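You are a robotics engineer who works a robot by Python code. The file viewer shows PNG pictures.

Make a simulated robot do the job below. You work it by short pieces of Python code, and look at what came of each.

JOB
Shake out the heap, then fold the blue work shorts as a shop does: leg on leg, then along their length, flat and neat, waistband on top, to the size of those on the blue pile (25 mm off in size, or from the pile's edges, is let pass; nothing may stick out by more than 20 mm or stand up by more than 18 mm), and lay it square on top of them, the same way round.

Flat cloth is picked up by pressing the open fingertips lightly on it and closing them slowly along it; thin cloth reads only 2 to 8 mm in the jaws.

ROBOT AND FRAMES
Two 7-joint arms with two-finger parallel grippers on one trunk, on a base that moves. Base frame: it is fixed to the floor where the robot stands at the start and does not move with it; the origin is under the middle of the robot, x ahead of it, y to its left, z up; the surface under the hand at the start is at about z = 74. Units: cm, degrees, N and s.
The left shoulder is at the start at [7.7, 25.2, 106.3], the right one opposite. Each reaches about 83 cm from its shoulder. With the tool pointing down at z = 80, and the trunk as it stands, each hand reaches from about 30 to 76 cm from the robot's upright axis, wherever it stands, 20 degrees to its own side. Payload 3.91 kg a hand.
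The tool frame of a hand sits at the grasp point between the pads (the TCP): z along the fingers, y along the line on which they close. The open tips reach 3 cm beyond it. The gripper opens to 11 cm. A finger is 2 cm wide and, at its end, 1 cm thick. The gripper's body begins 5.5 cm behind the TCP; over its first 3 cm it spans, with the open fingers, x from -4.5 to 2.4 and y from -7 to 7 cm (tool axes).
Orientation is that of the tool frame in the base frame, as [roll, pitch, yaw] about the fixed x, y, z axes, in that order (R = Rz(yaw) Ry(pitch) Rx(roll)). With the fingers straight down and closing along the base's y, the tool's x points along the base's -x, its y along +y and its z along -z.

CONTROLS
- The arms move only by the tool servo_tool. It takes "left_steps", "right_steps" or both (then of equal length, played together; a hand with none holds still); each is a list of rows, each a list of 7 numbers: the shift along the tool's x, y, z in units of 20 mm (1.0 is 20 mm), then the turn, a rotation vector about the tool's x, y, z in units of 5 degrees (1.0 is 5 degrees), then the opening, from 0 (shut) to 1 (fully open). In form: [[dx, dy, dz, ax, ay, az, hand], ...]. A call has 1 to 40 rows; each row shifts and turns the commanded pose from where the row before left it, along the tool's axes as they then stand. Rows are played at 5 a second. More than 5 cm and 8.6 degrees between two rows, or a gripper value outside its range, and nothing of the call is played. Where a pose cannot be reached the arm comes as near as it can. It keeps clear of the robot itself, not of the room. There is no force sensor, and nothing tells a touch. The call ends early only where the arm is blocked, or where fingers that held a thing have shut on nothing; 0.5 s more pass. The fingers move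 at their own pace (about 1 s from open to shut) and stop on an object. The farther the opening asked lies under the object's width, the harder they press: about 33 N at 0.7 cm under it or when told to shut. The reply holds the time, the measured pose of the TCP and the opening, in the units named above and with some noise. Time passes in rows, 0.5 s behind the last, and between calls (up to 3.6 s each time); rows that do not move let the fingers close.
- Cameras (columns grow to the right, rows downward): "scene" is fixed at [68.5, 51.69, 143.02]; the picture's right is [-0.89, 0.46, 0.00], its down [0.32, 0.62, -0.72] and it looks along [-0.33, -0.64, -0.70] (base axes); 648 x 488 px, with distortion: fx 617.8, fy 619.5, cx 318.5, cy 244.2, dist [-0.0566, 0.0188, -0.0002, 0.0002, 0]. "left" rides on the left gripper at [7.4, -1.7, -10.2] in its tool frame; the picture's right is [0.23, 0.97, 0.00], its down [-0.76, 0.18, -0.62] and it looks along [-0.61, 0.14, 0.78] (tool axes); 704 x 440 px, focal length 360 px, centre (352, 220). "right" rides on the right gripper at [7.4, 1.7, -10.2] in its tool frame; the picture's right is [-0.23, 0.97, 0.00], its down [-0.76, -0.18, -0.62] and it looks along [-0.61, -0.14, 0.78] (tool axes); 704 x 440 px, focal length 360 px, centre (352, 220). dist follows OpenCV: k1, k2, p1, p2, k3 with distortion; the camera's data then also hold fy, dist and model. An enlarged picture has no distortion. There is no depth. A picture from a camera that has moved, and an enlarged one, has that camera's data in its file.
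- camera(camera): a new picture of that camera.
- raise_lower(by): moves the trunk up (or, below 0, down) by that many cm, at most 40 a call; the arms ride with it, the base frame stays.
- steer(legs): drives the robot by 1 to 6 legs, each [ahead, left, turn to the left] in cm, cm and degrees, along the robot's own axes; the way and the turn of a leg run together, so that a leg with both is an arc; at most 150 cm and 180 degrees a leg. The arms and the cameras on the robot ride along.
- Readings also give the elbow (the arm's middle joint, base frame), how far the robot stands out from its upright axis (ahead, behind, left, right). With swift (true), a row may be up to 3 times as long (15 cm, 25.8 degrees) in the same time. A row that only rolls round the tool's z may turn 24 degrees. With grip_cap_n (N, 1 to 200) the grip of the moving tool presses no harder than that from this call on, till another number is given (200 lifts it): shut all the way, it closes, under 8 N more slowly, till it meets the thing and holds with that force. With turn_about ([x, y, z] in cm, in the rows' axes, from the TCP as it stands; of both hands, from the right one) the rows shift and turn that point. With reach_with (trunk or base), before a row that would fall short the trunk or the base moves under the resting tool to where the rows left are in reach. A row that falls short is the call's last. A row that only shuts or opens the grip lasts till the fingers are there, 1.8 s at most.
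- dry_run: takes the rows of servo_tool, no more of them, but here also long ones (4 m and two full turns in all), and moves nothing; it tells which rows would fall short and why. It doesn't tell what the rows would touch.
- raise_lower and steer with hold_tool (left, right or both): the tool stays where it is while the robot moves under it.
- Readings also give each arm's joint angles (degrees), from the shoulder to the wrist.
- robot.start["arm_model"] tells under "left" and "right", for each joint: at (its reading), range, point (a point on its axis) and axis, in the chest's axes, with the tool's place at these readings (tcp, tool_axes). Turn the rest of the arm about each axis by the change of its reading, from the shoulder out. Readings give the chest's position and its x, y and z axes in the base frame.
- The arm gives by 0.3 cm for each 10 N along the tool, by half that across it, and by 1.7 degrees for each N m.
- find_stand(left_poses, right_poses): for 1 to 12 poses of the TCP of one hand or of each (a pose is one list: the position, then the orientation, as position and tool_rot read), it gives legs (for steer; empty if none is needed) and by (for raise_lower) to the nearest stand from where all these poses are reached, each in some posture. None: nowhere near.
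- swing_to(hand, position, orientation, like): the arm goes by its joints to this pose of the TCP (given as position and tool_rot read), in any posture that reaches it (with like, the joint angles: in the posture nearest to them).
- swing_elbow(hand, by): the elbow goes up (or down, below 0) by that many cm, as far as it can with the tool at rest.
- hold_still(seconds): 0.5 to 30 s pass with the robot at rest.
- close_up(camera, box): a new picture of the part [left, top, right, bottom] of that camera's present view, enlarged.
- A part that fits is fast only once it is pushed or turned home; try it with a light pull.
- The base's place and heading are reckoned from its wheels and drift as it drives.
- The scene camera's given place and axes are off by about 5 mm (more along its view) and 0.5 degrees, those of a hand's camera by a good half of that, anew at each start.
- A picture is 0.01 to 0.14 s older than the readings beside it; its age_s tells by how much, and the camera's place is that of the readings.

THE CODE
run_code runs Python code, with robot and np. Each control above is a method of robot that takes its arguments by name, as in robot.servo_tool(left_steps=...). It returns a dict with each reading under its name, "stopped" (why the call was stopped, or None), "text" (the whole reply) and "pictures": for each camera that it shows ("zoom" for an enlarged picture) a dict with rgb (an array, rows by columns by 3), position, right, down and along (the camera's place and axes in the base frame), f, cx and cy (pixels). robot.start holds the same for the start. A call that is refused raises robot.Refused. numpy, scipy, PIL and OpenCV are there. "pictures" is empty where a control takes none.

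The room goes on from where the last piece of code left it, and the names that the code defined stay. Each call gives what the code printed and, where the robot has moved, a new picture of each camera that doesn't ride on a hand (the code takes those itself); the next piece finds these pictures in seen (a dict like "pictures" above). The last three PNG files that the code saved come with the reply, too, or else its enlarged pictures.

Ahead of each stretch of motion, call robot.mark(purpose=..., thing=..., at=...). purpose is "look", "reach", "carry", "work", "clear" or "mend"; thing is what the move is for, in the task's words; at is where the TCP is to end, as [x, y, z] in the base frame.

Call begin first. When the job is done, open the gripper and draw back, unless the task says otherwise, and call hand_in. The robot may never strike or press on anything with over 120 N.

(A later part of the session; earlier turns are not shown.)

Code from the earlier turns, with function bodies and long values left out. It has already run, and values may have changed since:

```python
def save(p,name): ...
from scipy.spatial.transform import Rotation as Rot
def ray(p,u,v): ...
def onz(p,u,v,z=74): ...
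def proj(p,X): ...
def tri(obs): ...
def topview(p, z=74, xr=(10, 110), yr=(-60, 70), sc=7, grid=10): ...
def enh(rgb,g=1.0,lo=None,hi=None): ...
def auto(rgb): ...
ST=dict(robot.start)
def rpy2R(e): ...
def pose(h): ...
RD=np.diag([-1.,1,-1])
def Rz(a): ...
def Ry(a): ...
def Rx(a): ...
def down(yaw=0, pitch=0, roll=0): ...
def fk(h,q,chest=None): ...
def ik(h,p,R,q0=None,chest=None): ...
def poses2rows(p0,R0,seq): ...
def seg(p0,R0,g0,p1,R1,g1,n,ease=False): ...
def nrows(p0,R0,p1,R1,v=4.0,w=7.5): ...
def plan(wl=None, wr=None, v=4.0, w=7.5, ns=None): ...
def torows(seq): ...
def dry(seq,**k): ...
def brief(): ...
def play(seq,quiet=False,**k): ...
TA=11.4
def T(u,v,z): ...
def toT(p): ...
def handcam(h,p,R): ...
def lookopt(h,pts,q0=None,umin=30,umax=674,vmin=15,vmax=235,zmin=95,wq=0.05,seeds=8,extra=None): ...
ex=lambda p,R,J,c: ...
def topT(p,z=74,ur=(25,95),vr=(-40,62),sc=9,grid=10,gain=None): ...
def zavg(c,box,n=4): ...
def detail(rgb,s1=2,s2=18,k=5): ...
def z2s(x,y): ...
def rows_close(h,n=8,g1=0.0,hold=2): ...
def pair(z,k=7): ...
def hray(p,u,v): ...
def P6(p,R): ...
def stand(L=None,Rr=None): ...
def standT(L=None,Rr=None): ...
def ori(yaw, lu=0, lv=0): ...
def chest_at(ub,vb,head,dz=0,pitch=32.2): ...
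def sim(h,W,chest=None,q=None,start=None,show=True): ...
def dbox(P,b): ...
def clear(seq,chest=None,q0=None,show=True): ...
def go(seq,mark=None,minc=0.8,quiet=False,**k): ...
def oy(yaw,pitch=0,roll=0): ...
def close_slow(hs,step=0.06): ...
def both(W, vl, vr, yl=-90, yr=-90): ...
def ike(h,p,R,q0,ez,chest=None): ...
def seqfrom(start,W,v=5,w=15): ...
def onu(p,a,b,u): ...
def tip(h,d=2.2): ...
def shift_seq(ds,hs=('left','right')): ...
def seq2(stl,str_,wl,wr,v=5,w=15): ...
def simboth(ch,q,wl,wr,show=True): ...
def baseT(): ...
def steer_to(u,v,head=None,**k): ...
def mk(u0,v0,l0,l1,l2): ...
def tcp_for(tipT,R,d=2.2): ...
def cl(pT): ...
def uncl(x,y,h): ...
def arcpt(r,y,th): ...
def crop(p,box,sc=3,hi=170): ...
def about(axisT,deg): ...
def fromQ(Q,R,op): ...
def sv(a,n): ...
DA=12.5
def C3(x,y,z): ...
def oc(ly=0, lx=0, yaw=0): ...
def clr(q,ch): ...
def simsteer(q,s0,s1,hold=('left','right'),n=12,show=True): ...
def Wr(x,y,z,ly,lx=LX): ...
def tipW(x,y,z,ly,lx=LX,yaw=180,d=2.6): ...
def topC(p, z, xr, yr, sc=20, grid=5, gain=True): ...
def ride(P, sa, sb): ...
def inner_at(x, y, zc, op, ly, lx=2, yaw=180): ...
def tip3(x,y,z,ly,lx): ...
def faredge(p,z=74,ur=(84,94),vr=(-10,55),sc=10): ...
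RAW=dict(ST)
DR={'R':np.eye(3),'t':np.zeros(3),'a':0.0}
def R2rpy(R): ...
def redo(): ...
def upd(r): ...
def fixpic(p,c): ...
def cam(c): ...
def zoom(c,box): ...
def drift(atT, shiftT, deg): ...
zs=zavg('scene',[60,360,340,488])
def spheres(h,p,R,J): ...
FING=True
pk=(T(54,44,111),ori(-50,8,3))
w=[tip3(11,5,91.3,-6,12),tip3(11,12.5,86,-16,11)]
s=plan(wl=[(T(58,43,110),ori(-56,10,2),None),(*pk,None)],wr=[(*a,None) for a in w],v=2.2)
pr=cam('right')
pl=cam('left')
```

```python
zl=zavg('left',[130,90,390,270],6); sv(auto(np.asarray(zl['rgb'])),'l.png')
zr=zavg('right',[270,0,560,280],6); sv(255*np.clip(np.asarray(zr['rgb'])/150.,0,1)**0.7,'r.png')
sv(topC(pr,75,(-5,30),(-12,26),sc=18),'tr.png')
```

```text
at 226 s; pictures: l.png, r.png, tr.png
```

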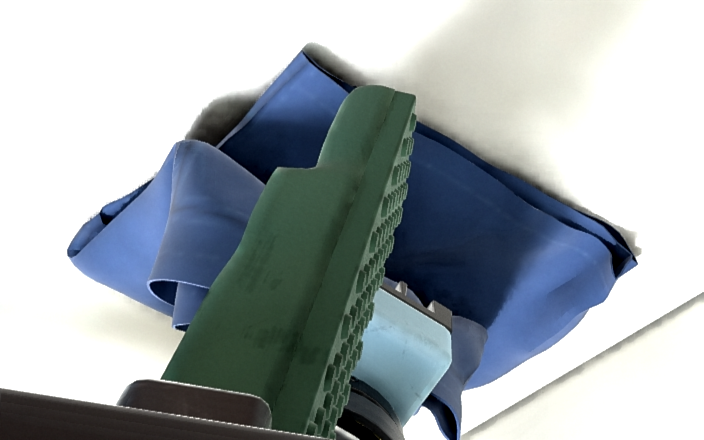

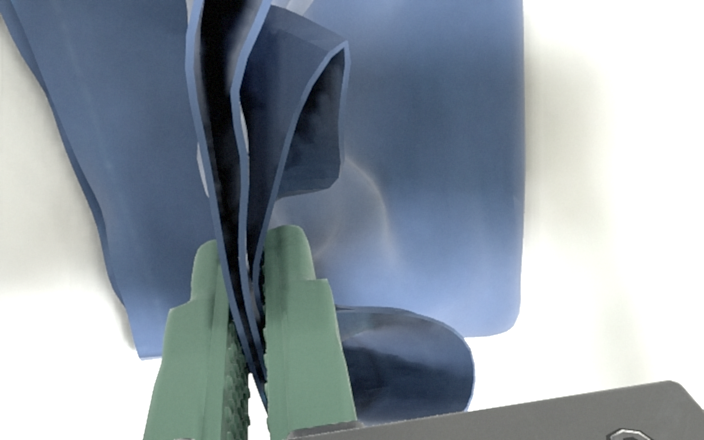

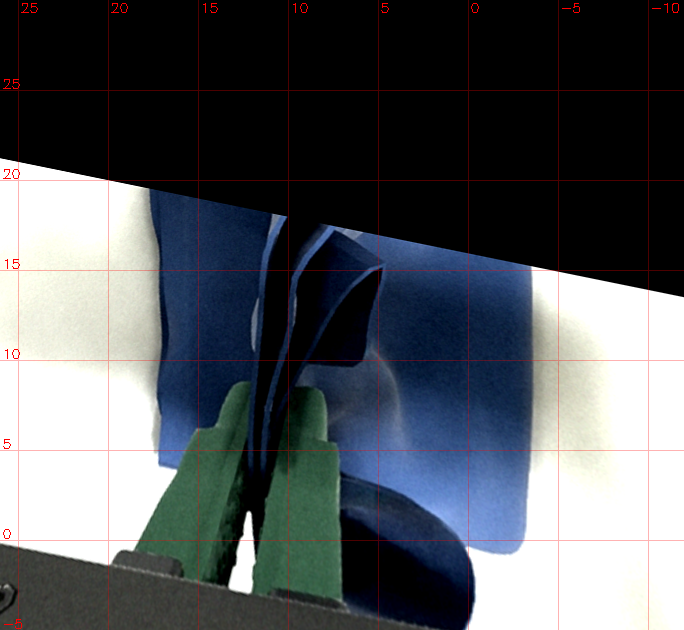

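```python
for z in (87,89,91):
    print(z,[cl(toT(onz(zr,*px,z))).round(1) for px in [(345,42),(270,5),(472,360)]])
for W in [[tip3(11,15.5,82.5,-32,14),tip3(11,18.5,78,-28,17),tip3(11,19.3,76.3,-25,18)],[tip3(11,15.5,82.5,-36,18),tip3(11,18.5,78,-32,22),tip3(11,19.3,76.3,-30,24)]]:
    sim('right',W); s=plan(wr=[(*a,None) for a in W],v=2); clear(s); dry(s)
```

```text
87 [array([15.5,  9.5, 12.6]), array([16.5, 11. , 12.6]), array([ 6.4,  6.9, 12.6])]
89 [array([15.5, 10.2, 14.6]), array([16.4, 11.5, 14.6]), array([ 7.8,  8. , 14.6])]
91 [array([15.6, 11. , 16.6]), array([16.3, 12.1, 16.6]), array([ 9.2,  9.2, 16.6])]
r [64. 29. 85.] q [ 122.   -8. -102.   52. -103.  109.   74.] err 0.0 elb [ 56.   7. 105.] wr [ 58.  37. 101.]
r [64. 32. 81.] q [ 117.  -13. -104.   45. -107.  101.   75.] err 0.0 elb [ 54.   9. 103.] wr [56. 39. 97.]
r [64. 32. 79.] q [ 116.  -12. -104.   46. -108.   98.   77.] err 0.0 elb [ 54.   8. 102.] wr [56. 38. 95.]
rows 7 {'r:table': (0.7, 6), 'arms': (4.0, 2)} {'r': [116.0, -12.0, -104.0, 46.0, -108.0, 98.0, 77.0]}
every row is in reach
r [64. 29. 85.] q [ 122.  -10. -105.   51. -105.  110.   74.] err 0.0 elb [ 55.   8. 105.] wr [56. 38. 99.]
r [63. 32. 80.] q [ 117.  -15. -107.   45. -109.  102.   75.] err 0.0 elb [ 53.   9. 103.] wr [54. 39. 95.]
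r [63. 32. 79.] q [ 116.  -15. -108.   46. -111.   99.   77.] err 0.0 elb [ 53.   9. 102.] wr [54. 39. 94.]
rows 7 {'r:table': (0.3, 6), 'arms': (3.9, 2)} {'r': [116.0, -15.0, -108.0, 46.0, -111.0, 99.0, 77.0]}
every row is in reach
at 226 s; pictures: scene
```

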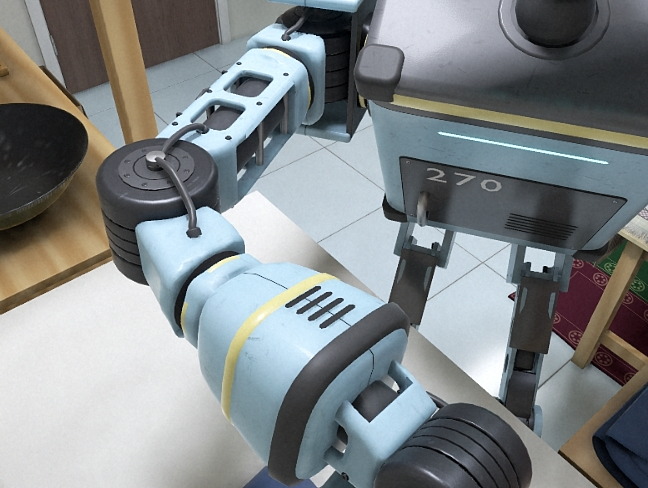

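```python
W=[tip3(11,15.3,83.5,-30,2),tip3(11,18.2,79.5,-30,2)]
sim('right',W+[tip3(11,19.3,76.3,-26,3)]); s=plan(wr=[(*a,None) for a in W],v=2)
ok=go(s,('work','blue work shorts',W[-1][0]),minc=1.5)
pr=cam('right'); sv(255*np.clip(np.asarray(pr['rgb'])/180.,0,1)**0.7,'r.png')
zl=zavg('left',[130,70,390,250],6); sv(auto(np.asarray(zl['rgb'])),'l.png')
```

```text
r [65. 29. 86.] q [121. -11. -97.  38. -98. 112.  67.] err 0.0 elb [ 55.   8. 105.] wr [ 62.  38. 103.]
r [65. 32. 82.] q [ 115.  -21.  -90.   19. -111.  108.   59.] err 0.9 elb [ 50.  11. 102.] wr [61. 40. 99.]
r [64. 32. 79.] q [ 112.  -21.  -90.   19. -112.  103.   60.] err 0.8 elb [ 50.  11. 101.] wr [61. 40. 96.]
rows 6 {'r:-err': (-0.9, 5), 'r:table': (3.6, 5), 'arms': (5.3, 2)} {'r': [115.0, -21.0, -90.0, 19.0, -112.0, 108.0, 59.0]}
NOT RUN [] right hand would fall short: row 4, 5, 6 (row 4: the arm would meet the robot's body; short by 0.5 cm and 0.0 degrees; no clear posture reaches the last pose from here; it does with the base 10.0 cm ahead and 0.0 to the left; it does with the tool turned by [27.0, 13.0, 1.0] degrees about the base axes; with reach_with the robot looks for a place from which the rows are in reach)
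at 226 s; pictures: scene, r.png, l.png
```

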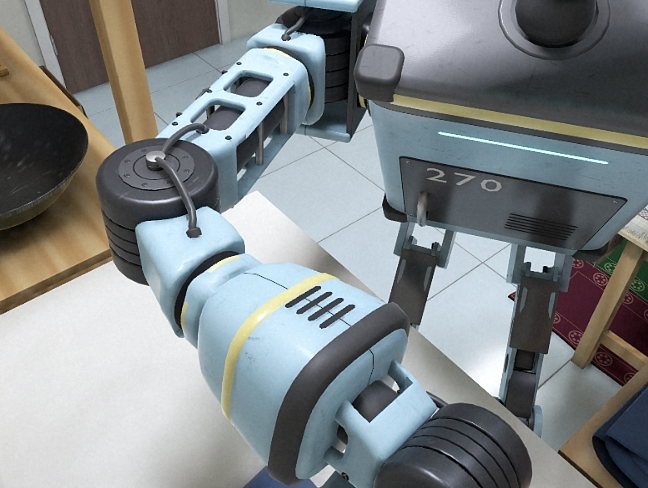

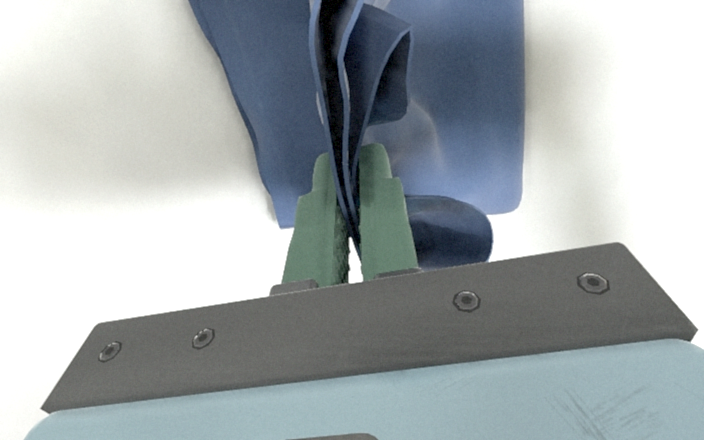

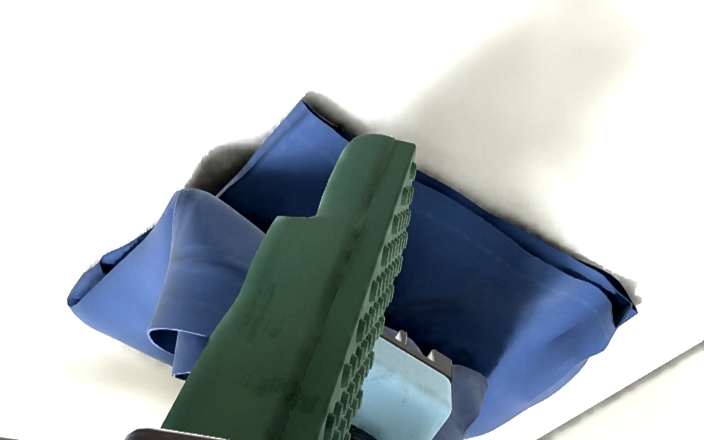

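```python
W=[tip3(11,15.3,83.5,-29,5),tip3(11,18.2,79.5,-25,7)]
s=plan(wr=[(*a,None) for a in W],v=2)
ok=go(s,('work','blue work shorts',W[-1][0]),minc=1.5)
pr=cam('right'); sv(255*np.clip(np.asarray(pr['rgb'])/180.,0,1)**0.7,'r.png')
zl=zavg('left',[130,70,390,250],6); sv(auto(np.asarray(zl['rgb'])),'l.png')
```

```text
rows 6 {'r:table': (3.9, 5), 'arms': (5.2, 2)} {'r': [118.0, -13.0, -99.0, 38.0, -101.0, 103.0, 70.0]}
left [44.22, 53.75, 111.01] [171.9, 2.9, 141.45] open 5.48 q [143.4, 24.7, -81.5, 74.2, 99.0, -104.8, -31.3] elbow [13.37, 53.71, 117.9]
right [56.86, 43.38, 82.22] [154.6, -6.2, 27.15] open 0.66 q [120.9, -13.4, -106.7, 37.8, -92.5, 100.5, 69.4] elbow [51.32, 19.4, 104.52]
t 227.8 chest [17.27, 6.16, 107.22] base [13.1, 1.77, 44.85] stopped None
at 228 s; pictures: scene, r.png, l.png
```

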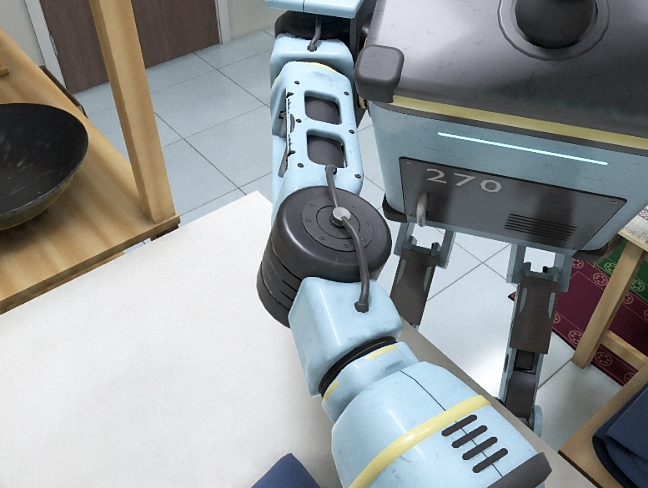

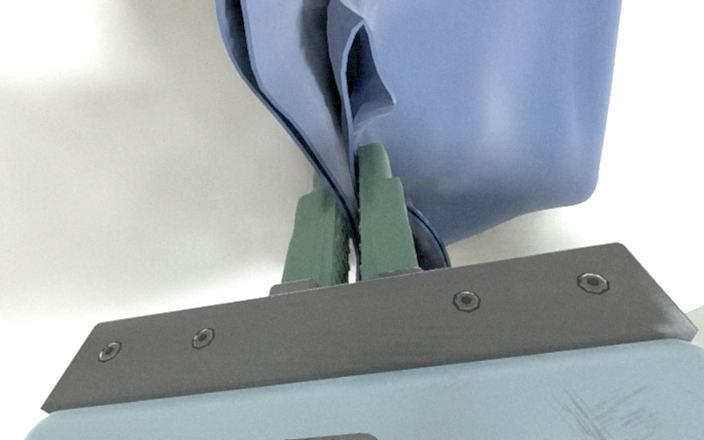

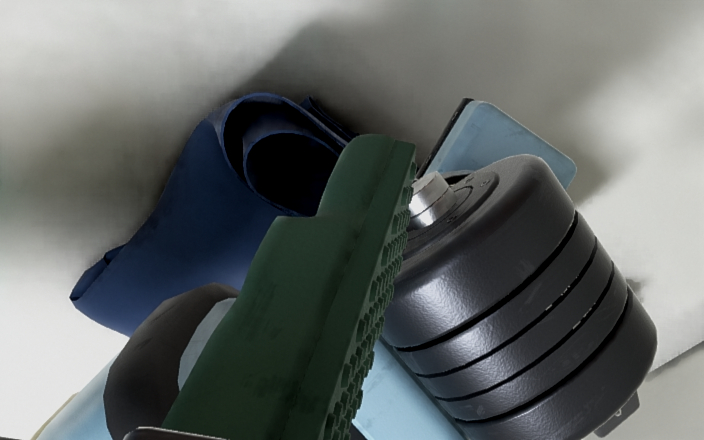

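```python
for px in [(620,5),(606,100),(597,185),(585,204),(520,222)]:
    print(px,[cl(toT(onz(pr,*px,z))).round(1) for z in (75,76)])
print('left', [cl(toT(onz(zl,*px,75.2))).round(1) for px in [(70,296),(130,333),(310,97),(150,215),(205,120)]])
zr=zavg('right',[200,0,480,280],6); sv(255*np.clip(np.asarray(zr['rgb'])/170.,0,1)**0.7,'r.png')
sv(255*np.clip(np.asarray(zl['rgb'])/120.,0,1)**0.6,'l.png')
```

```text
(620, 5) [array([12.7, -3.6,  0.6]), array([13. , -2.1,  1.6])]
(606, 100) [array([ 6.7, -3.5,  0.6]), array([ 7.2, -2. ,  1.6])]
(597, 185) [array([-0.5, -3.8,  0.6]), array([ 0.5, -2.3,  1.6])]
(585, 204) [array([-1.8, -2.7,  0.6]), array([-0.8, -1.3,  1.6])]
(520, 222) [array([-0.4,  4.4,  0.6]), array([0.5, 5.4, 1.6])]
left [array([-0.2, -2.2,  0.8]), array([ 3.8, -3.1,  0.8]), array([ 4.6, 17.7,  0.8]), array([1.2, 5.9, 0.8]), array([ 1. , 13.2,  0.8])]
at 228 s; pictures: r.png, l.png
```

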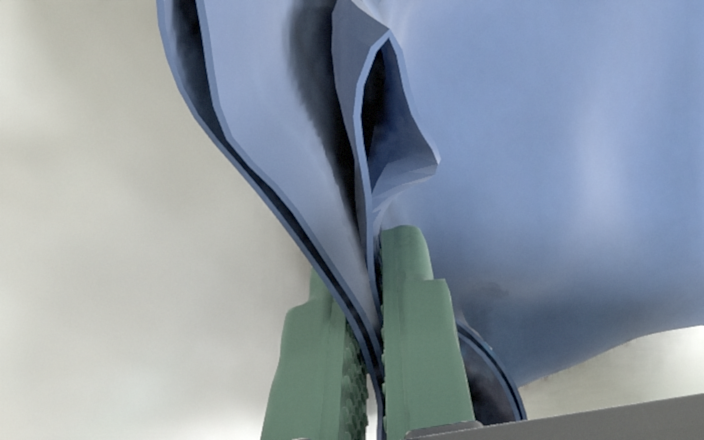

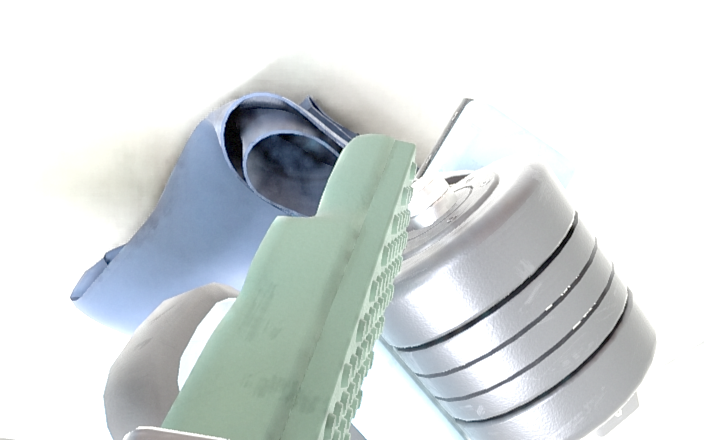

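```python
FING=False
W=[(*tip3(11,19.4,76.4,-22,8),None),(*tip3(11,21.6,76.9,-15,9),0.42)]
s=plan(wr=W,v=2,ns=[2,5])
ok=go(s,('work','blue work shorts',W[-1][0]),minc=1.0)
pr=cam('right'); sv(255*np.clip(np.asarray(pr['rgb'])/180.,0,1)**0.7,'r.png')
zl=zavg('left',[130,50,390,230],6); sv(255*np.clip(np.asarray(zl['rgb'])/150.,0,1)**0.7,'l.png')
```

```text
rows 7 {} {'r': [119.0, -12.0, -105.0, 41.0, -94.0, 90.0, 74.0]}
left [44.21, 53.77, 111.0] [172.0, 2.9, 141.45] open 5.48 q [143.4, 24.7, -81.5, 74.2, 99.0, -104.8, -31.3] elbow [13.37, 53.71, 117.9]
right [55.6, 46.03, 79.8] [164.7, -8.7, 25.85] open 4.62 q [119.1, -12.1, -104.9, 40.7, -94.0, 90.5, 73.9] elbow [51.81, 18.97, 103.61]
t 229.6 chest [17.26, 6.17, 107.22] base [13.1, 1.77, 44.85] stopped None
at 230 s; pictures: scene, r.png, l.png
```

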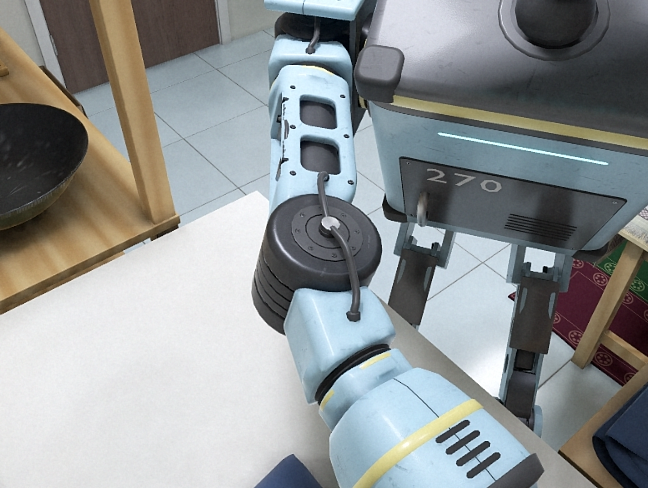

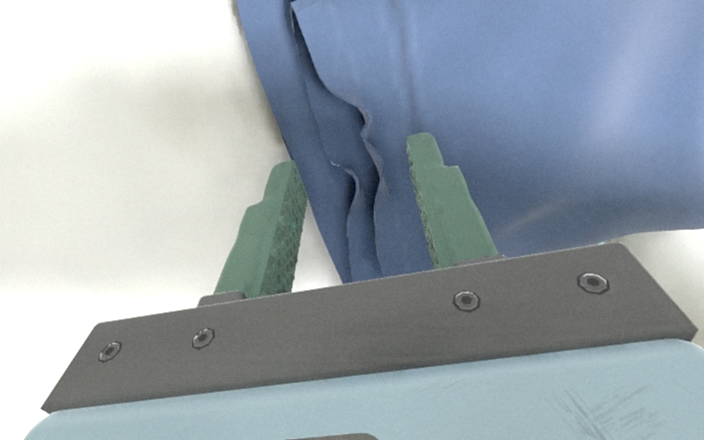

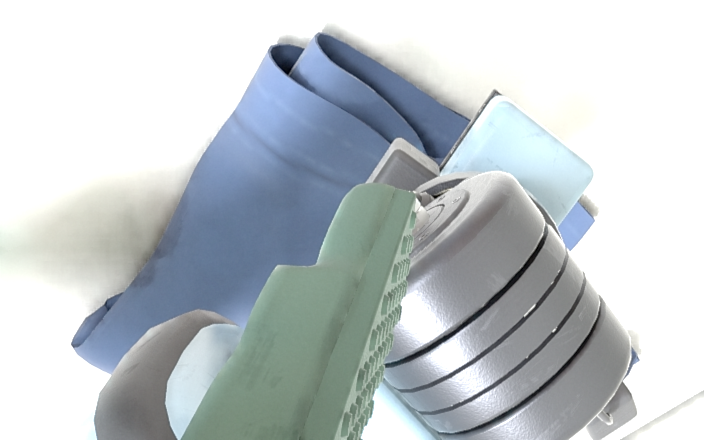

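```python
W=[(*tip3(11.5,22,82,-12,10),0.45),(*tip3(18,9,99,0,18),0.6)]
s=plan(wr=W,v=3.5)
ok=go(s,('clear','blue work shorts',W[-1][0]),minc=1.0)
pr=cam('right'); sv(255*np.clip(np.asarray(pr['rgb'])/180.,0,1)**0.7,'r.png')
zl=zavg('left',[130,50,390,230],6); sv(255*np.clip(np.asarray(zl['rgb'])/170.,0,1)**0.7,'l.png')
sv(topC(pr,75.3,(-5,35),(-8,30),sc=18),'tr.png')
```

```text
rows 9 {} {'r': [141.0, 23.0, -94.0, 80.0, -92.0, 92.0, 77.0]}
left [44.2, 53.8, 110.99] [172.0, 2.9, 141.45] open 5.48 q [143.4, 24.7, -81.5, 74.2, 99.0, -104.8, -31.3] elbow [13.37, 53.82, 117.91]
right [67.0, 36.41, 101.77] [-179.5, -18.1, 23.85] open 6.7 q [140.1, 23.5, -93.5, 80.1, -92.2, 91.9, 76.7] elbow [65.07, 3.48, 115.71]
t 232.1 chest [17.26, 6.19, 107.22] base [13.09, 1.77, 44.85] stopped None
at 232 s; pictures: scene, r.png, l.png, tr.png
```

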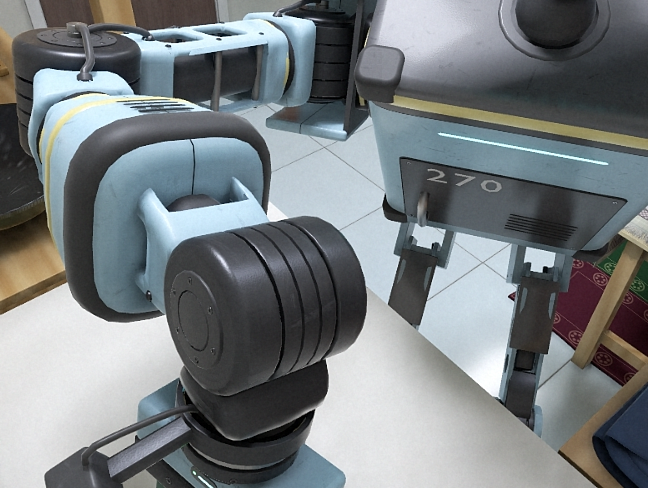

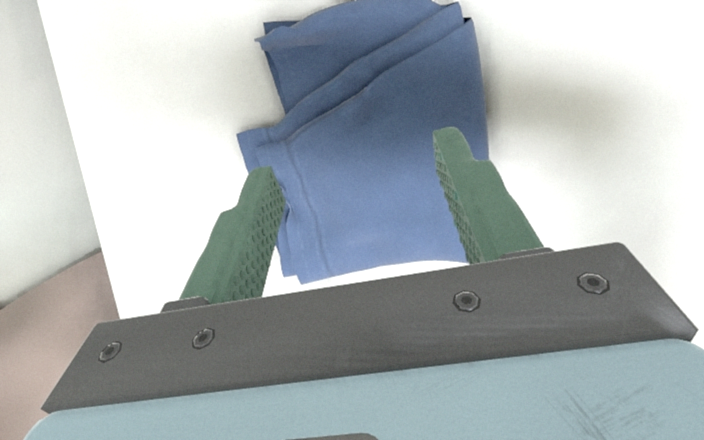

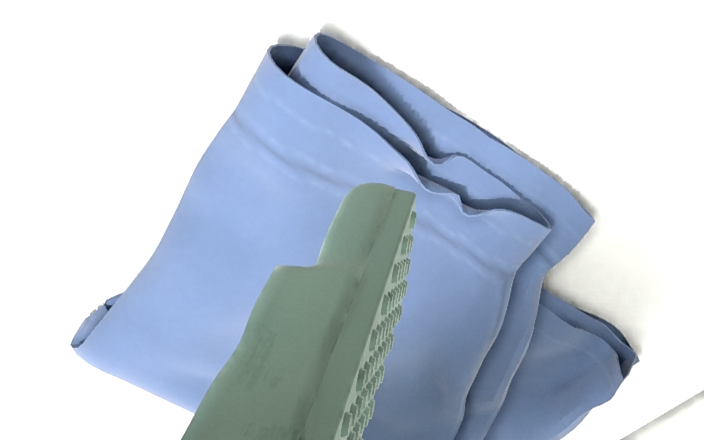

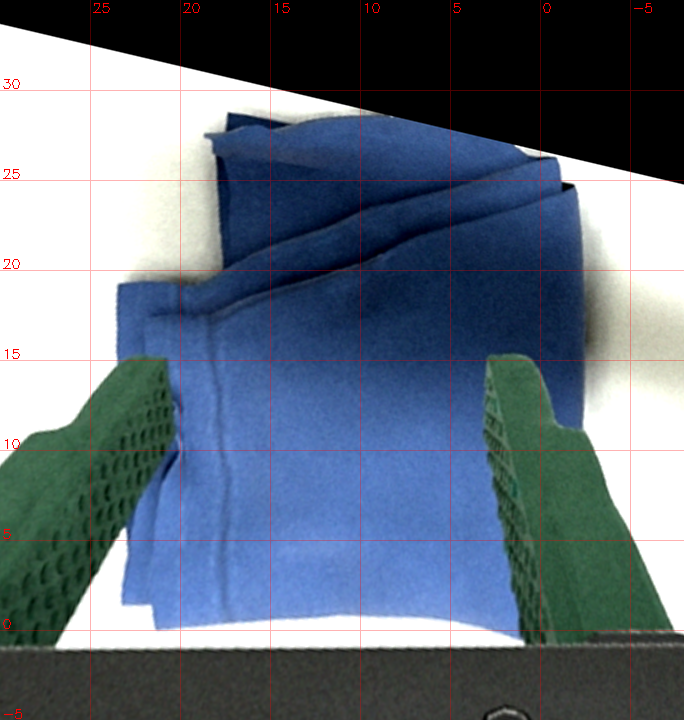

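```python
z1=zavg('left',[250,80,360,160],8); sv(255*np.clip(np.asarray(z1['rgb'])/170.,0,1)**0.8,'l.png')
z2=zavg('right',[220,100,380,220],8); sv(255*np.clip(np.asarray(z2['rgb'])/170.,0,1)**0.8,'r.png')
z3=zavg('right',[240,0,510,150],8); sv(255*np.clip(np.asarray(z3['rgb'])/170.,0,1)**0.8,'r2.png')
```

```text
at 232 s; pictures: l.png, r.png, r2.png
```

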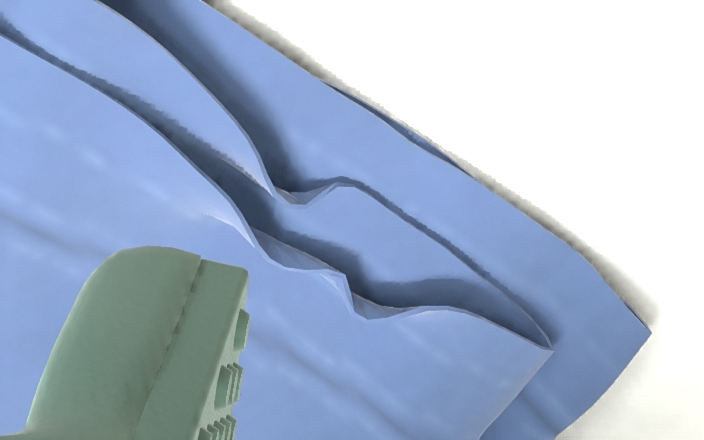

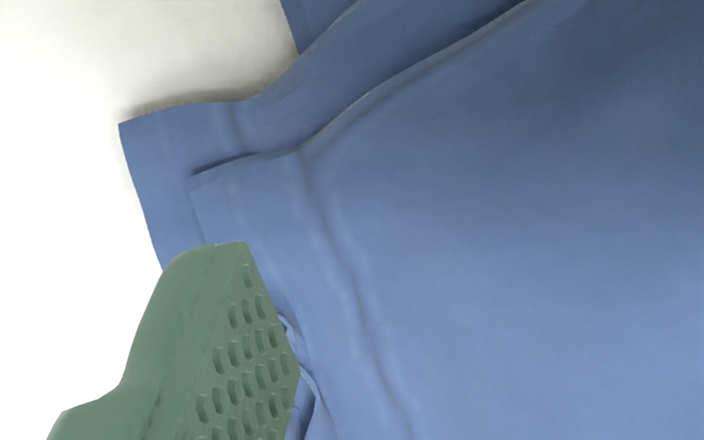

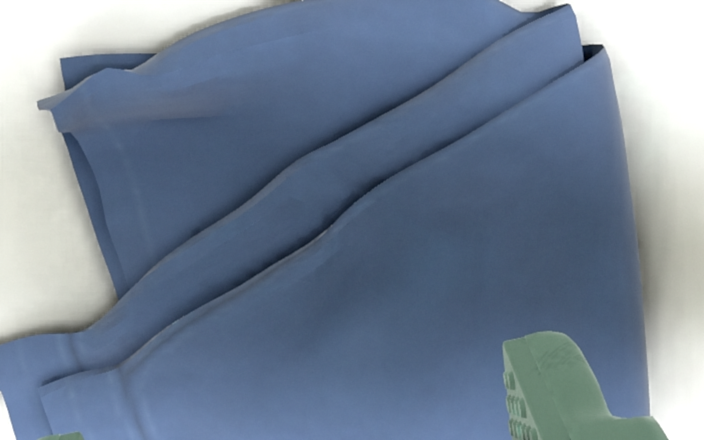

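```python
def t3(nm,*obs):
    X,e=tri(obs); c=cl(toT(X)); print(nm,'x,y',c[:2].round(1),'z',round(X[2],1),'res',np.round(e,2))
t3('top centre corner',(zl,272,46),(pr,302,283))
t3('inner loop corner',(zl,318,34),(pr,283,275))
t3('top outer corner',(z1,552,349),(z2,187,180))
t3('inner outer corner',(z1,651,333),(z2,119,124))
t3('hem bottom corner',(zl,640,360),(z3,62,57))
t3('hem top corner',(zl,622,375),(z3,38,103))
t3('crinkle a',(z1,365,318),(z2,283,322))
t3('crinkle b',(z1,280,268),(z2,303,368))
t3('band seam outer',(zl,514,275),(z2,300,150))
zs=zavg('scene',[200,400,400,488]); sv(auto(np.asarray(zs['rgb'])),'zs.png')
sv(topC(cam('left'),75.4,(-5,35),(-8,30),sc=18),'tl.png')
```

```text
top centre corner x,y [ 0.4 21.2] z 75.6 res [0.18 0.18]
inner loop corner x,y [ 1.9 23.2] z 75.7 res [0.09 0.09]
top outer corner x,y [17.5 21.8] z 76.0 res [0.27 0.27]
inner outer corner x,y [19.5 23.5] z 75.5 res [0.31 0.31]
hem bottom corner x,y [29.  17.4] z 75.5 res [0.36 0.36]
hem top corner x,y [26.9 17.6] z 78.7 res [0.01 0.01]
crinkle a x,y [12.9 20. ] z 76.7 res [0.23 0.23]
crinkle b x,y [11.  19.8] z 76.1 res [0.13 0.13]
band seam outer x,y [17.7 18.2] z 76.3 res [0.24 0.24]
at 232 s; pictures: zs.png, tl.png
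```

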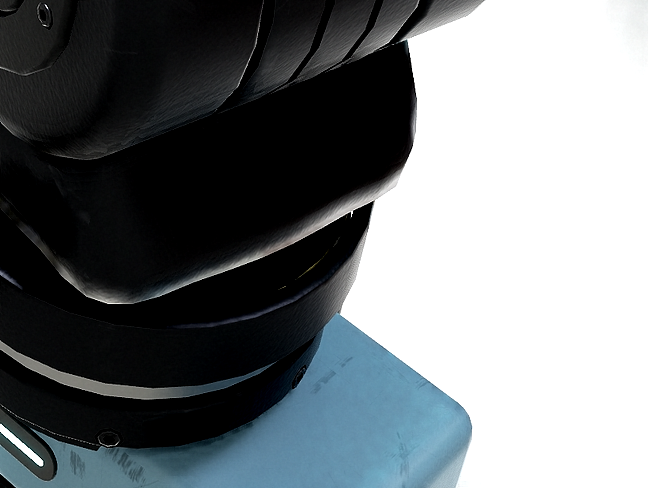

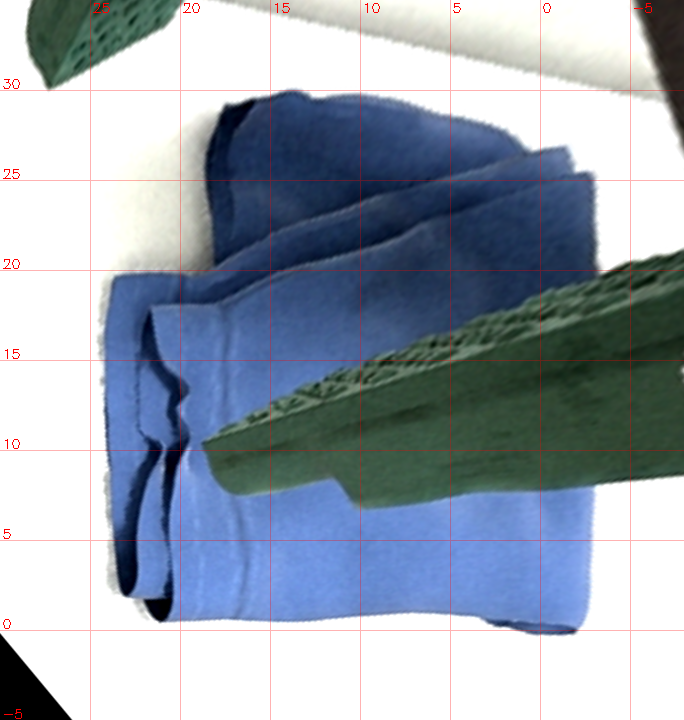

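```python
z4=zavg('left',[300,140,400,240],8); sv(255*np.clip(np.asarray(z4['rgb'])/150.,0,1)**0.8,'l.png')
z5=zavg('right',[240,0,360,80],8); sv(255*np.clip(np.asarray(z5['rgb'])/130.,0,1)**0.8,'r.png')
```

```text
at 232 s; pictures: l.png, r.png
```

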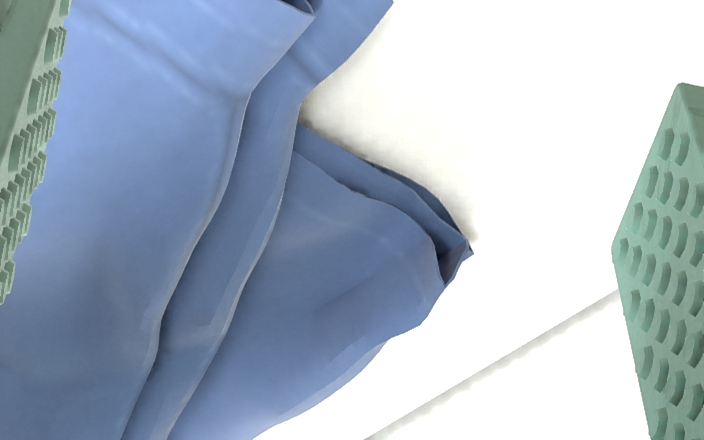

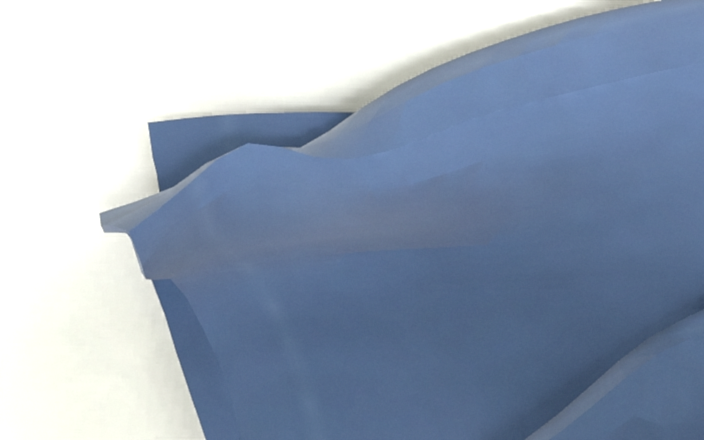

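```python
XL,XR=5.0,20.5; LXL,LXR=14,9; SEP=XR-XL
def duo(u,v,z,a,ly,sep=None,d=3.0):
    sep=SEP if sep is None else sep; out={}
    n=np.array([np.cos(np.radians(a)),np.sin(np.radians(a)),0])
    for h,sg,lx,yaw in(('left',-1,LXL,0),('right',1,LXR,180)):
        R=Rz(TA+a)@Rx(ly)@Ry(-lx)@Rz(yaw)@RD; c=np.array([u,v,0])+sg*sep/2*n
        out[h]=(T(c[0],c[1],z)-R[:,2]*d,R)
    return out
def both(Ds,g=None): return [(*D['left'],g) for D in Ds],[(*D['right'],g) for D in Ds]
c0=uncl((XL+XR)/2,2,0); print(c0)
sB=baseT(); chB=chest_at(*sB)
qn={h:np.array(ST[h+'_joint angles']) for h in('left','right')}
ch_=uncl((XL+XR)/2,-0.5,0)
pick=[duo(ch_[0],ch_[1],82,DA,10),duo(ch_[0],ch_[1],74.6,DA,10),duo(c0[0],c0[1],74.8,DA,20)]
FING=False
q={'left':ik('left',*pick[0]['left'],[114,-20,-100,65,73,-79,67])[0],'right':ik('right',*pick[0]['right'],[107,38,-81,80,-108,79,64])[0]}
q=simboth(chB,q,*both(pick))
cB=toT(T(sB[0],sB[1],0)+Rz(TA+sB[2])@np.array([53,0,0])); print(cB)
lift=[duo(68,20,85,DA,20),duo(65,25,95,5,10),duo(61,27,102,-25,5),duo(cB[0],cB[1],102,sB[2]-90,5)]
q=simboth(chB,q,*both(lift))
for sC in [(11,-19,88),(12,-17,88)]:
    print(sC)
    q1=simsteer(q,sB,sC,hold=())
    uc=1.1+(XL+XR)/2
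    lay=[duo(uc,56,101,0,22),duo(uc,51,96,0,12),duo(uc,42,87,0,25),duo(uc,36.5,81,0,50),duo(uc,34.4,78,0,65),duo(uc,27,79,0,65)]
    q2=simboth(chest_at(*sC),q1,*both(lay))
```

```text
[70.16 14.71 74.4 ]
l [63. 10. 85.] q [122. -21. -96.  68.  76. -88.  67.] err 0.0 elb [ 39.  29. 106.] wr [ 59.   6. 103.]
l [63. 10. 77.] q [106. -21. -92.  64.  58. -90.  64.] err 0.0 elb [38. 28. 98.] wr [59.  6. 96.]
l [62. 12. 78.] q [103. -21. -90.  65.  50. -99.  61.] err 0.8 elb [37. 28. 97.] wr [58.  5. 95.]
r [78. 13. 85.] q [ 110.   42.  -77.   88. -103.   82.   66.] err 0.0 elb [ 66. -20. 101.] wr [ 76.  10. 103.]
r [78. 13. 78.] q [ 104.   41.  -80.   85. -107.   74.   65.] err 0.0 elb [ 66. -20.  98.] wr [76. 10. 96.]
r [77. 15. 78.] q [ 101.   43.  -76.   86. -105.   66.   64.] err 0.0 elb [ 65. -21.  97.] wr [76.  8. 95.]
rows 4 {'l:-err': (-0.8, 3), 'r:fwall': (1.9, 0), 'arms': (1.9, 2)} {'l': [103.0, -21.0, -90.0, 65.0, 50.0, -99.0, 61.0], 'r': [101.0, 43.0, -76.0, 86.0, -105.0, 66.0, 64.0]}
[57.4  28.36  0.  ]
l [60. 17. 88.] q [ 112.  -12.  -81.   79.   56. -111.   61.] err 0.0 elb [ 37.  34. 101.] wr [ 57.  10. 105.]
l [57. 24. 98.] q [ 117.    3.  -68.   94.   68. -113.   53.] err 0.0 elb [ 34.  42. 105.] wr [ 52.  20. 116.]
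l [ 53.  30. 105.] q [ 119.   16.  -56.   98.   81. -112.   18.] err 0.0 elb [ 29.  48. 106.] wr [ 48.  31. 123.]
l [ 53.  35. 105.] q [ 117.   21.  -52.   94.   87. -111.  -21.] err 0.0 elb [ 27.  51. 105.] wr [ 49.  38. 123.]
r [75. 21. 88.] q [ 111.   36.  -74.   86. -101.   77.   71.] err 0.0 elb [ 66. -16. 101.] wr [ 74.  14. 105.]
r [72. 25. 98.] q [124.  22. -76.  76. -99.  94.  82.] err 0.0 elb [ 65.  -8. 108.] wr [ 70.  22. 116.]
r [ 67.  24. 105.] q [133.  17. -75.  77. -95. 110. 117.] err 0.0 elb [ 64.  -6. 113.] wr [ 64.  23. 124.]
r [ 61.  22. 105.] q [136.  16. -78.  86. -86. 113. 160.] err 0.0 elb [ 63.  -5. 115.] wr [ 58.  24. 124.]
rows 12 {'l:lwall': (3.1, 11), 'r:fwall': (2.7, 0), 'arms': (2.7, 0)} {'l': [117.0, 21.0, -53.0, 94.0, 87.0, -111.0, -21.0], 'r': [136.0, 16.0, -78.0, 86.0, -86.0, 113.0, 160.0]}
(11, -19, 88)
steer err 0 {'l:lwall': (3.7, 1), 'arms': (5.4, 1)}
   left [  4.  34. 105.] [ 117.   21.  -53.   94.   87. -111.  -21.] elb [-23.  22. 105.]
   right [ 20.  33. 105.] [136.  16. -78.  86. -86. 113. 160.] elb [ 44.  19. 115.]
l [  5.  55. 104.] q [126.   5. -61.  42.  69. -86. -57.] err 0.0 elb [-14.  23. 110.] wr [  1.  48. 121.]
l [ 5. 50. 99.] q [120.  10. -61.  54.  73. -93. -49.] err 0.0 elb [-16.  23. 107.] wr [  1.  47. 117.]
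l [ 5. 41. 90.] q [103.  26. -65. 100.  58. -86. -26.] err 0.0 elb [-26.  20.  97.] wr [  1.  33. 106.]
l [ 5. 34. 83.] q [ 88.  34. -75. 123.  16. -79. -11.] err 0.0 elb [-29.  15.  90.] wr [ 1. 20. 95.]
l [ 5. 32. 79.] q [ 79.  35. -83. 124. -13. -76.  -5.] err 0.0 elb [-30.  12.  87.] wr [ 1. 15. 87.]
l [ 5. 24. 80.] q [ 75.  34. -87. 136. -20. -88.  -5.] err 0.0 elb [-30.  10.  85.] wr [ 1.  8. 88.]
r [ 21.  55. 104.] q [ 136.  -12.  -88.   13. -103.   86.  114.] err 0.0 elb [ 27.  19. 114.] wr [ 18.  48. 121.]
r [21. 50. 99.] q [ 132.    0.  -88.   40. -100.   95.  127.] err 0.0 elb [ 34.  21. 112.] wr [ 18.  46. 117.]
r [21. 41. 90.] q [ 124.   21.  -92.   93. -115.   89.  163.] err 0.0 elb [ 46.  20. 107.] wr [ 18.  33. 107.]
r [21. 34. 83.] q [  95.   25.  -80.  117. -162.  101.  170.] err 1.4 elb [49. 16. 93.] wr [18. 21. 96.]
r [21. 32. 79.] q [  98.   29.  -85.  120. -162.   97.  170.] err 9.9 elb [50. 16. 94.] wr [20. 20. 95.]
r [21. 24. 80.] q [  94.   29.  -81.  134. -162.  110.  170.] err 11.4 elb [51. 15. 92.] wr [20. 13. 98.]
rows 16 {'l:lwall': (1.0, 4), 'l:stand': (1.8, 13), 'r:-err': (-11.4, 15), 'r:lwall': (1.0, 4), 'r:stand': (1.8, 13), 'arms': (5.4, 0)} {'l': [74.0, 34.0, -87.0, 136.0, -20.0, -88.0, -6.0], 'r': [94.0, 29.0, -81.0, 134.0, -162.0, 110.0, 170.0]}
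(12, -17, 88)
steer err 0 {'l:lwall': (3.5, 1), 'arms': (5.4, 1)}
   left [  5.  36. 105.] [ 117.   21.  -53.   94.   87. -111.  -21.] elb [-22.  24. 105.]
   right [ 21.  35. 105.] [136.  16. -78.  86. -86. 113. 160.] elb [ 45.  21. 115.]
l [  5.  55. 104.] q [124.  11. -60.  54.  69. -89. -52.] err 0.0 elb [-16.  25. 109.] wr [  1.  48. 121.]
l [ 5. 50. 99.] q [118.  14. -60.  63.  74. -95. -45.] err 0.0 elb [-18.  25. 105.] wr [  1.  47. 117.]
l [ 5. 41. 90.] q [102.  29. -64. 105.  58. -87. -24.] err 0.0 elb [-26.  21.  97.] wr [  1.  33. 106.]
l [ 5. 34. 83.] q [ 87.  36. -75. 127.  15. -81. -10.] err 0.0 elb [-29.  16.  90.] wr [ 1. 20. 95.]
l [ 5. 32. 79.] q [ 78.  37. -84. 128. -15. -78.  -4.] err 0.0 elb [-30.  13.  87.] wr [ 1. 15. 87.]
l [ 5. 24. 80.] q [ 73.  36. -89. 139. -23. -89.  -6.] err 0.0 elb [-30.  11.  85.] wr [ 1.  8. 88.]
r [ 21.  55. 104.] q [ 136.   -2.  -87.   36. -104.   90.  127.] err 0.0 elb [ 34.  22. 114.] wr [ 18.  48. 121.]
r [21. 50. 99.] q [ 132.    4.  -87.   50. -100.   97.  134.] err 0.0 elb [ 37.  23. 112.] wr [ 18.  46. 117.]
r [21. 41. 90.] q [ 124.   20.  -91.   97. -115.   91.  167.] err 0.0 elb [ 47.  22. 107.] wr [ 18.  33. 107.]
r [21. 34. 83.] q [  94.   24.  -80.  120. -162.  105.  170.] err 2.0 elb [49. 18. 92.] wr [19. 21. 97.]
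r [21. 32. 79.] q [  97.   27.  -84.  122. -162.  101.  170.] err 10.5 elb [51. 18. 94.] wr [20. 20. 96.]
r [21. 24. 80.] q [  93.   28.  -81.  135. -162.  113.  170.] err 12.0 elb [51. 17. 92.] wr [21. 14. 98.]
rows 15 {'l:lwall': (1.0, 3), 'l:stand': (1.8, 12), 'r:-err': (-12.0, 14), 'r:lwall': (1.0, 3), 'r:stand': (1.8, 12), 'arms': (5.4, 0)} {'l': [72.0, 36.0, -88.0, 139.0, -23.0, -89.0, -6.0], 'r': [93.0, 28.0, -81.0, 135.0, -162.0, 113.0, 170.0]}
at 232 s; pictures: none, as the robot has not moved
```

```python
XL,XR=4.8,21.0; LXL,LXR=20,2; SEP=XR-XL
def duo(u,v,z,a,ly,sep=None,d=3.0,lxl=None,lxr=None):
    sep=SEP if sep is None else sep; out={}
    n=np.array([np.cos(np.radians(a)),np.sin(np.radians(a)),0])
    for h,sg,lx,yaw in(('left',-1,LXL if lxl is None else lxl,0),('right',1,LXR if lxr is None else lxr,0)):
        R=Rz(TA+a)@Rx(ly)@Ry(-lx)@Rz(yaw)@RD; c=np.array([u,v,0])+sg*sep/2*n
        out[h]=(T(c[0],c[1],z)-R[:,2]*d,R)
    return out
c0=uncl((XL+XR)/2,1.8,0); ch_=uncl((XL+XR)/2,-0.5,0)
pick=[duo(ch_[0],ch_[1],82,DA,10),duo(ch_[0],ch_[1],74.6,DA,10),duo(c0[0],c0[1],74.8,DA,18)]
q={'left':ik('left',*pick[0]['left'],[114,-20,-100,65,73,-79,67])[0],'right':ik('right',*pick[0]['right'],[125,38,-90,80,-100,85,-115])[0]}
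q=simboth(chB,q,*both(pick))
lift=[duo(68.5,20,85,DA,18),duo(66,25,94,5,14),duo(62,27,101,-25,18),duo(cB[0]+1,cB[1],101,sB[2]-90,25)]
q=simboth(chB,q,*both(lift))
for sC in [(11,-19,88),(9,-18,88)]:
    print(sC)
    q1=simsteer(q,sB,sC,hold=())
    uc=1.1+(XL+XR)/2
    lay=[duo(uc,55.3,99,0,30),duo(uc,51,96,0,25),duo(uc,42,87,0,28),duo(uc,36.5,81,0,38),duo(uc,34.0,77.8,0,45),duo(uc,27,79,0,45)]
    q2=simboth(chest_at(*sC),q1,*both(lay))
```

```text
l [62. 10. 85.] q [123. -19. -98.  75.  71. -86.  73.] err 0.0 elb [ 39.  30. 106.] wr [ 56.   5. 102.]
l [62. 10. 77.] q [ 116.  -20. -105.   71.   66.  -80.   74.] err 0.0 elb [ 38.  29. 102.] wr [56.  5. 95.]
l [62. 12. 77.] q [ 115.  -21. -104.   70.   63.  -87.   72.] err 0.0 elb [ 38.  29. 102.] wr [56.  5. 94.]
r [79. 14. 85.] q [ 117.   40.  -87.   79.  -90.   80. -120.] err 0.0 elb [ 67. -18. 104.] wr [ 79.  10. 104.]
r [79. 14. 78.] q [ 111.   39.  -89.   76.  -94.   73. -122.] err 0.0 elb [ 66. -18. 101.] wr [79. 10. 96.]
r [78. 15. 78.] q [ 108.   40.  -86.   77.  -91.   67. -124.] err 0.0 elb [ 66. -18. 100.] wr [79. 10. 96.]
rows 4 {'r:fwall': (4.5, 3), 'arms': (4.8, 0)} {'l': [115.0, -21.0, -104.0, 70.0, 63.0, -87.0, 72.0], 'r': [108.0, 40.0, -86.0, 77.0, -91.0, 67.0, -124.0]}
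l [60. 17. 88.] q [125.  -9. -96.  85.  69. -95.  70.] err 0.0 elb [ 37.  36. 108.] wr [ 55.  10. 105.]
l [57. 24. 97.] q [132.   6. -87.  99.  76. -96.  60.] err 0.0 elb [ 33.  44. 112.] wr [ 51.  19. 114.]
l [ 53.  30. 104.] q [135.  24. -79. 109.  82. -91.  24.] err 0.0 elb [ 25.  51. 114.] wr [ 45.  28. 121.]
l [ 52.  35. 104.] q [130.  37. -75. 112.  85. -80. -18.] err 0.0 elb [ 19.  55. 111.] wr [ 42.  37. 120.]
r [77. 21. 88.] q [ 118.   33.  -84.   75.  -88.   76. -117.] err 0.0 elb [ 67. -14. 104.] wr [ 77.  15. 106.]
r [74. 25. 97.] q [ 128.   24.  -83.   70.  -87.   86. -105.] err 0.0 elb [ 66.  -9. 110.] wr [ 74.  20. 115.]
r [ 69.  23. 104.] q [136.  29. -82.  88. -89.  90. -61.] err 0.0 elb [ 66. -12. 114.] wr [ 66.  18. 122.]
r [ 62.  21. 104.] q [139.  27. -85. 107. -97.  96. -11.] err 0.0 elb [ 65. -12. 116.] wr [ 55.  17. 121.]
rows 12 {'l:lwall': (-1.2, 11), 'r:fwall': (5.1, 0), 'arms': (4.3, 6)} {'l': [130.0, 37.0, -76.0, 112.0, 85.0, -79.0, -18.0], 'r': [140.0, 27.0, -85.0, 107.0, -96.0, 95.0, -11.0]}
(11, -19, 88)
steer err 0 {'l:lwall': (0.0, 1), 'arms': (4.8, 1)}
   left [  4.  34. 104.] [130.  37. -76. 112.  85. -79. -18.] elb [-31.  18. 111.]
   right [ 21.  33. 104.] [140.  27. -85. 107. -96.  95. -11.] elb [ 50.  17. 116.]
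l [  5.  54. 101.] q [127.  19. -78.  63.  82. -69. -49.] err 0.0 elb [-21.  22. 110.] wr [ -2.  45. 117.]
l [ 5. 50. 99.] q [125.  23. -79.  74.  82. -71. -41.] err 0.0 elb [-24.  22. 108.] wr [ -2.  42. 115.]
l [ 5. 41. 89.] q [116.  34. -84. 103.  66. -66. -21.] err 0.0 elb [-30.  19. 103.] wr [ -2.  32. 105.]
l [ 5. 35. 83.] q [106.  39. -88. 120.  39. -65.  -6.] err 0.0 elb [-32.  17.  98.] wr [-2. 24. 97.]
l [ 5. 32. 80.] q [ 98.  39. -91. 125.  20. -67.   0.] err 0.0 elb [-32.  16.  95.] wr [-2. 19. 92.]
l [ 5. 25. 81.] q [ 96.  40. -92. 137.  15. -78.   5.] err 0.0 elb [-32.  15.  94.] wr [-2. 12. 94.]
r [ 22.  54. 102.] q [ 134.   10.  -89.   55. -105.   78.  -45.] err 0.0 elb [ 40.  20. 113.] wr [ 21.  44. 118.]
r [22. 50. 99.] q [ 132.   15.  -90.   67. -103.   82.  -39.] err 0.0 elb [ 43.  20. 112.] wr [ 21.  42. 116.]
r [22. 41. 90.] q [ 126.   26.  -94.   99. -115.   80.  -16.] err 0.0 elb [ 49.  19. 108.] wr [ 21.  32. 106.]
r [22. 35. 83.] q [ 119.   30. -101.  116. -137.   82.    2.] err 0.0 elb [ 51.  18. 104.] wr [21. 23. 98.]
r [22. 32. 80.] q [ 114.   30. -106.  122. -152.   85.   11.] err 0.0 elb [ 51.  17. 101.] wr [21. 18. 93.]
r [22. 25. 81.] q [ 112.   30. -107.  135. -154.   97.   18.] err 0.0 elb [ 51.  17. 100.] wr [21. 11. 95.]
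rows 14 {'l:lwall': (3.0, 4), 'l:stand': (3.1, 11), 'r:lwall': (3.5, 4), 'r:stand': (4.0, 11), 'arms': (4.8, 0)} {'l': [96.0, 40.0, -93.0, 137.0, 15.0, -78.0, 6.0], 'r': [113.0, 30.0, -107.0, 135.0, -154.0, 97.0, 18.0]}
(9, -18, 88)
steer err 0 {'l:lwall': (-0.1, 1), 'arms': (4.8, 1)}
   left [  2.  35. 104.] [130.  37. -76. 112.  85. -79. -18.] elb [-33.  19. 111.]
   right [ 19.  34. 104.] [140.  27. -85. 107. -96.  95. -11.] elb [ 48.  18. 116.]
l [  5.  54. 101.] q [127.  18. -79.  65.  81. -69. -45.] err 0.0 elb [-22.  23. 110.] wr [ -2.  45. 117.]
l [ 5. 50. 99.] q [125.  22. -80.  76.  81. -71. -38.] err 0.0 elb [-25.  23. 108.] wr [ -2.  42. 115.]
l [ 5. 41. 89.] q [116.  32. -84. 104.  65. -67. -17.] err 0.0 elb [-30.  21. 104.] wr [ -2.  32. 105.]
l [ 5. 35. 83.] q [106.  35. -89. 120.  38. -67.  -2.] err 0.0 elb [-32.  19.  99.] wr [-2. 24. 97.]
l [ 5. 32. 80.] q [ 99.  36. -93. 125.  19. -70.   4.] err 0.0 elb [-32.  18.  95.] wr [-2. 19. 92.]
l [ 5. 25. 81.] q [ 97.  35. -95. 137.  15. -82.   8.] err 0.0 elb [-32.  17.  94.] wr [-2. 12. 94.]
r [ 22.  54. 102.] q [ 134.   15.  -89.   62. -105.   79.  -43.] err 0.0 elb [ 41.  21. 113.] wr [ 21.  44. 118.]
r [22. 50. 99.] q [ 132.   19.  -90.   73. -103.   82.  -38.] err 0.0 elb [ 43.  20. 112.] wr [ 21.  42. 116.]
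r [22. 41. 90.] q [ 126.   30.  -94.  103. -115.   80.  -16.] err 0.0 elb [ 49.  19. 108.] wr [ 21.  32. 106.]
r [22. 35. 83.] q [ 118.   34. -101.  120. -138.   82.    2.] err 0.0 elb [ 51.  17. 104.] wr [21. 23. 98.]
r [22. 32. 80.] q [ 113.   34. -106.  126. -154.   85.   10.] err 0.0 elb [ 51.  17. 101.] wr [21. 18. 93.]
r [22. 25. 81.] q [ 111.   34. -107.  138. -156.   97.   17.] err 0.0 elb [ 51.  17. 100.] wr [21. 11. 95.]
rows 13 {'l:lwall': (3.0, 3), 'l:stand': (3.1, 10), 'r:lwall': (3.5, 3), 'r:stand': (4.0, 10), 'arms': (4.8, 0)} {'l': [97.0, 35.0, -95.0, 137.0, 15.0, -82.0, 9.0], 'r': [111.0, 34.0, -107.0, 138.0, -156.0, 97.0, 17.0]}
at 232 s; pictures: none, as the robot has not moved
```

```python
FING=True
def fold_pose(h,y,zc,op,ly):
    return inner_at(XL if h=='left' else XR,y,zc,op,ly,LXL if h=='left' else LXR,0)
hl=fold_pose('left',2.2,83.5,6.6,10); hr=fold_pose('right',2.2,83.5,6.6,10)
mr=(C3(20,2,96),oc(4,12,90),0.6)
ml=(T(53,29,102),oc(4,16,-32),0.6)
s=plan(wl=[ml,hl],wr=[mr,hr],v=3.5,w=8.2)
print(len(s['left']))
ok=go(s,('reach','fold edge of the blue work shorts',hr[0]),minc=1.5)
pr=cam('right'); sv(255*np.clip(np.asarray(pr['rgb'])/180.,0,1)**0.7,'r.png')
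pl=cam('left'); sv(255*np.clip(np.asarray(pl['rgb'])/180.,0,1)**0.7,'l.png')
```

```text
24
rows 24 {'l:lwall': (3.2, 3), 'l:table': (5.2, 23), 'r:-err': (-15.3, 23), 'r:fwall': (-6.0, 21), 'r:table': (5.3, 23), 'arms': (-1.6, 23)} {'l': [123.0, -20.0, -101.0, 74.0, 71.0, -83.0, 74.0], 'r': [117.0, 12.0, -145.0, 4.0, -16.0, 86.0, 170.0]}
NOT RUN ['r:fwall', 'arms'] left hand would fall short: row 24 (row 24: the arm would meet the robot's body; short by 2.3 cm and 2.0 degrees; no clear posture reaches the last pose from here; it does with the base -7.1 cm ahead and -7.1 to the left; it does with the tool turned by [-13.0, -5.0, -5.0] degrees about the base axes; with reach_with the robot looks for a place from which the rows are in reach)
right hand would fall short: row 16, 17, 18, 19, 20, 21, 22, 23, 24 (row 16: joint 3, 7 at its end (1 is at the shoulder); short by 0.3 cm and 2.0 degrees; another posture of the arm reaches the last pose; with reach_with the robot looks for a place from which the rows are in reach)
at 232 s; pictures: scene, r.png, l.png
```

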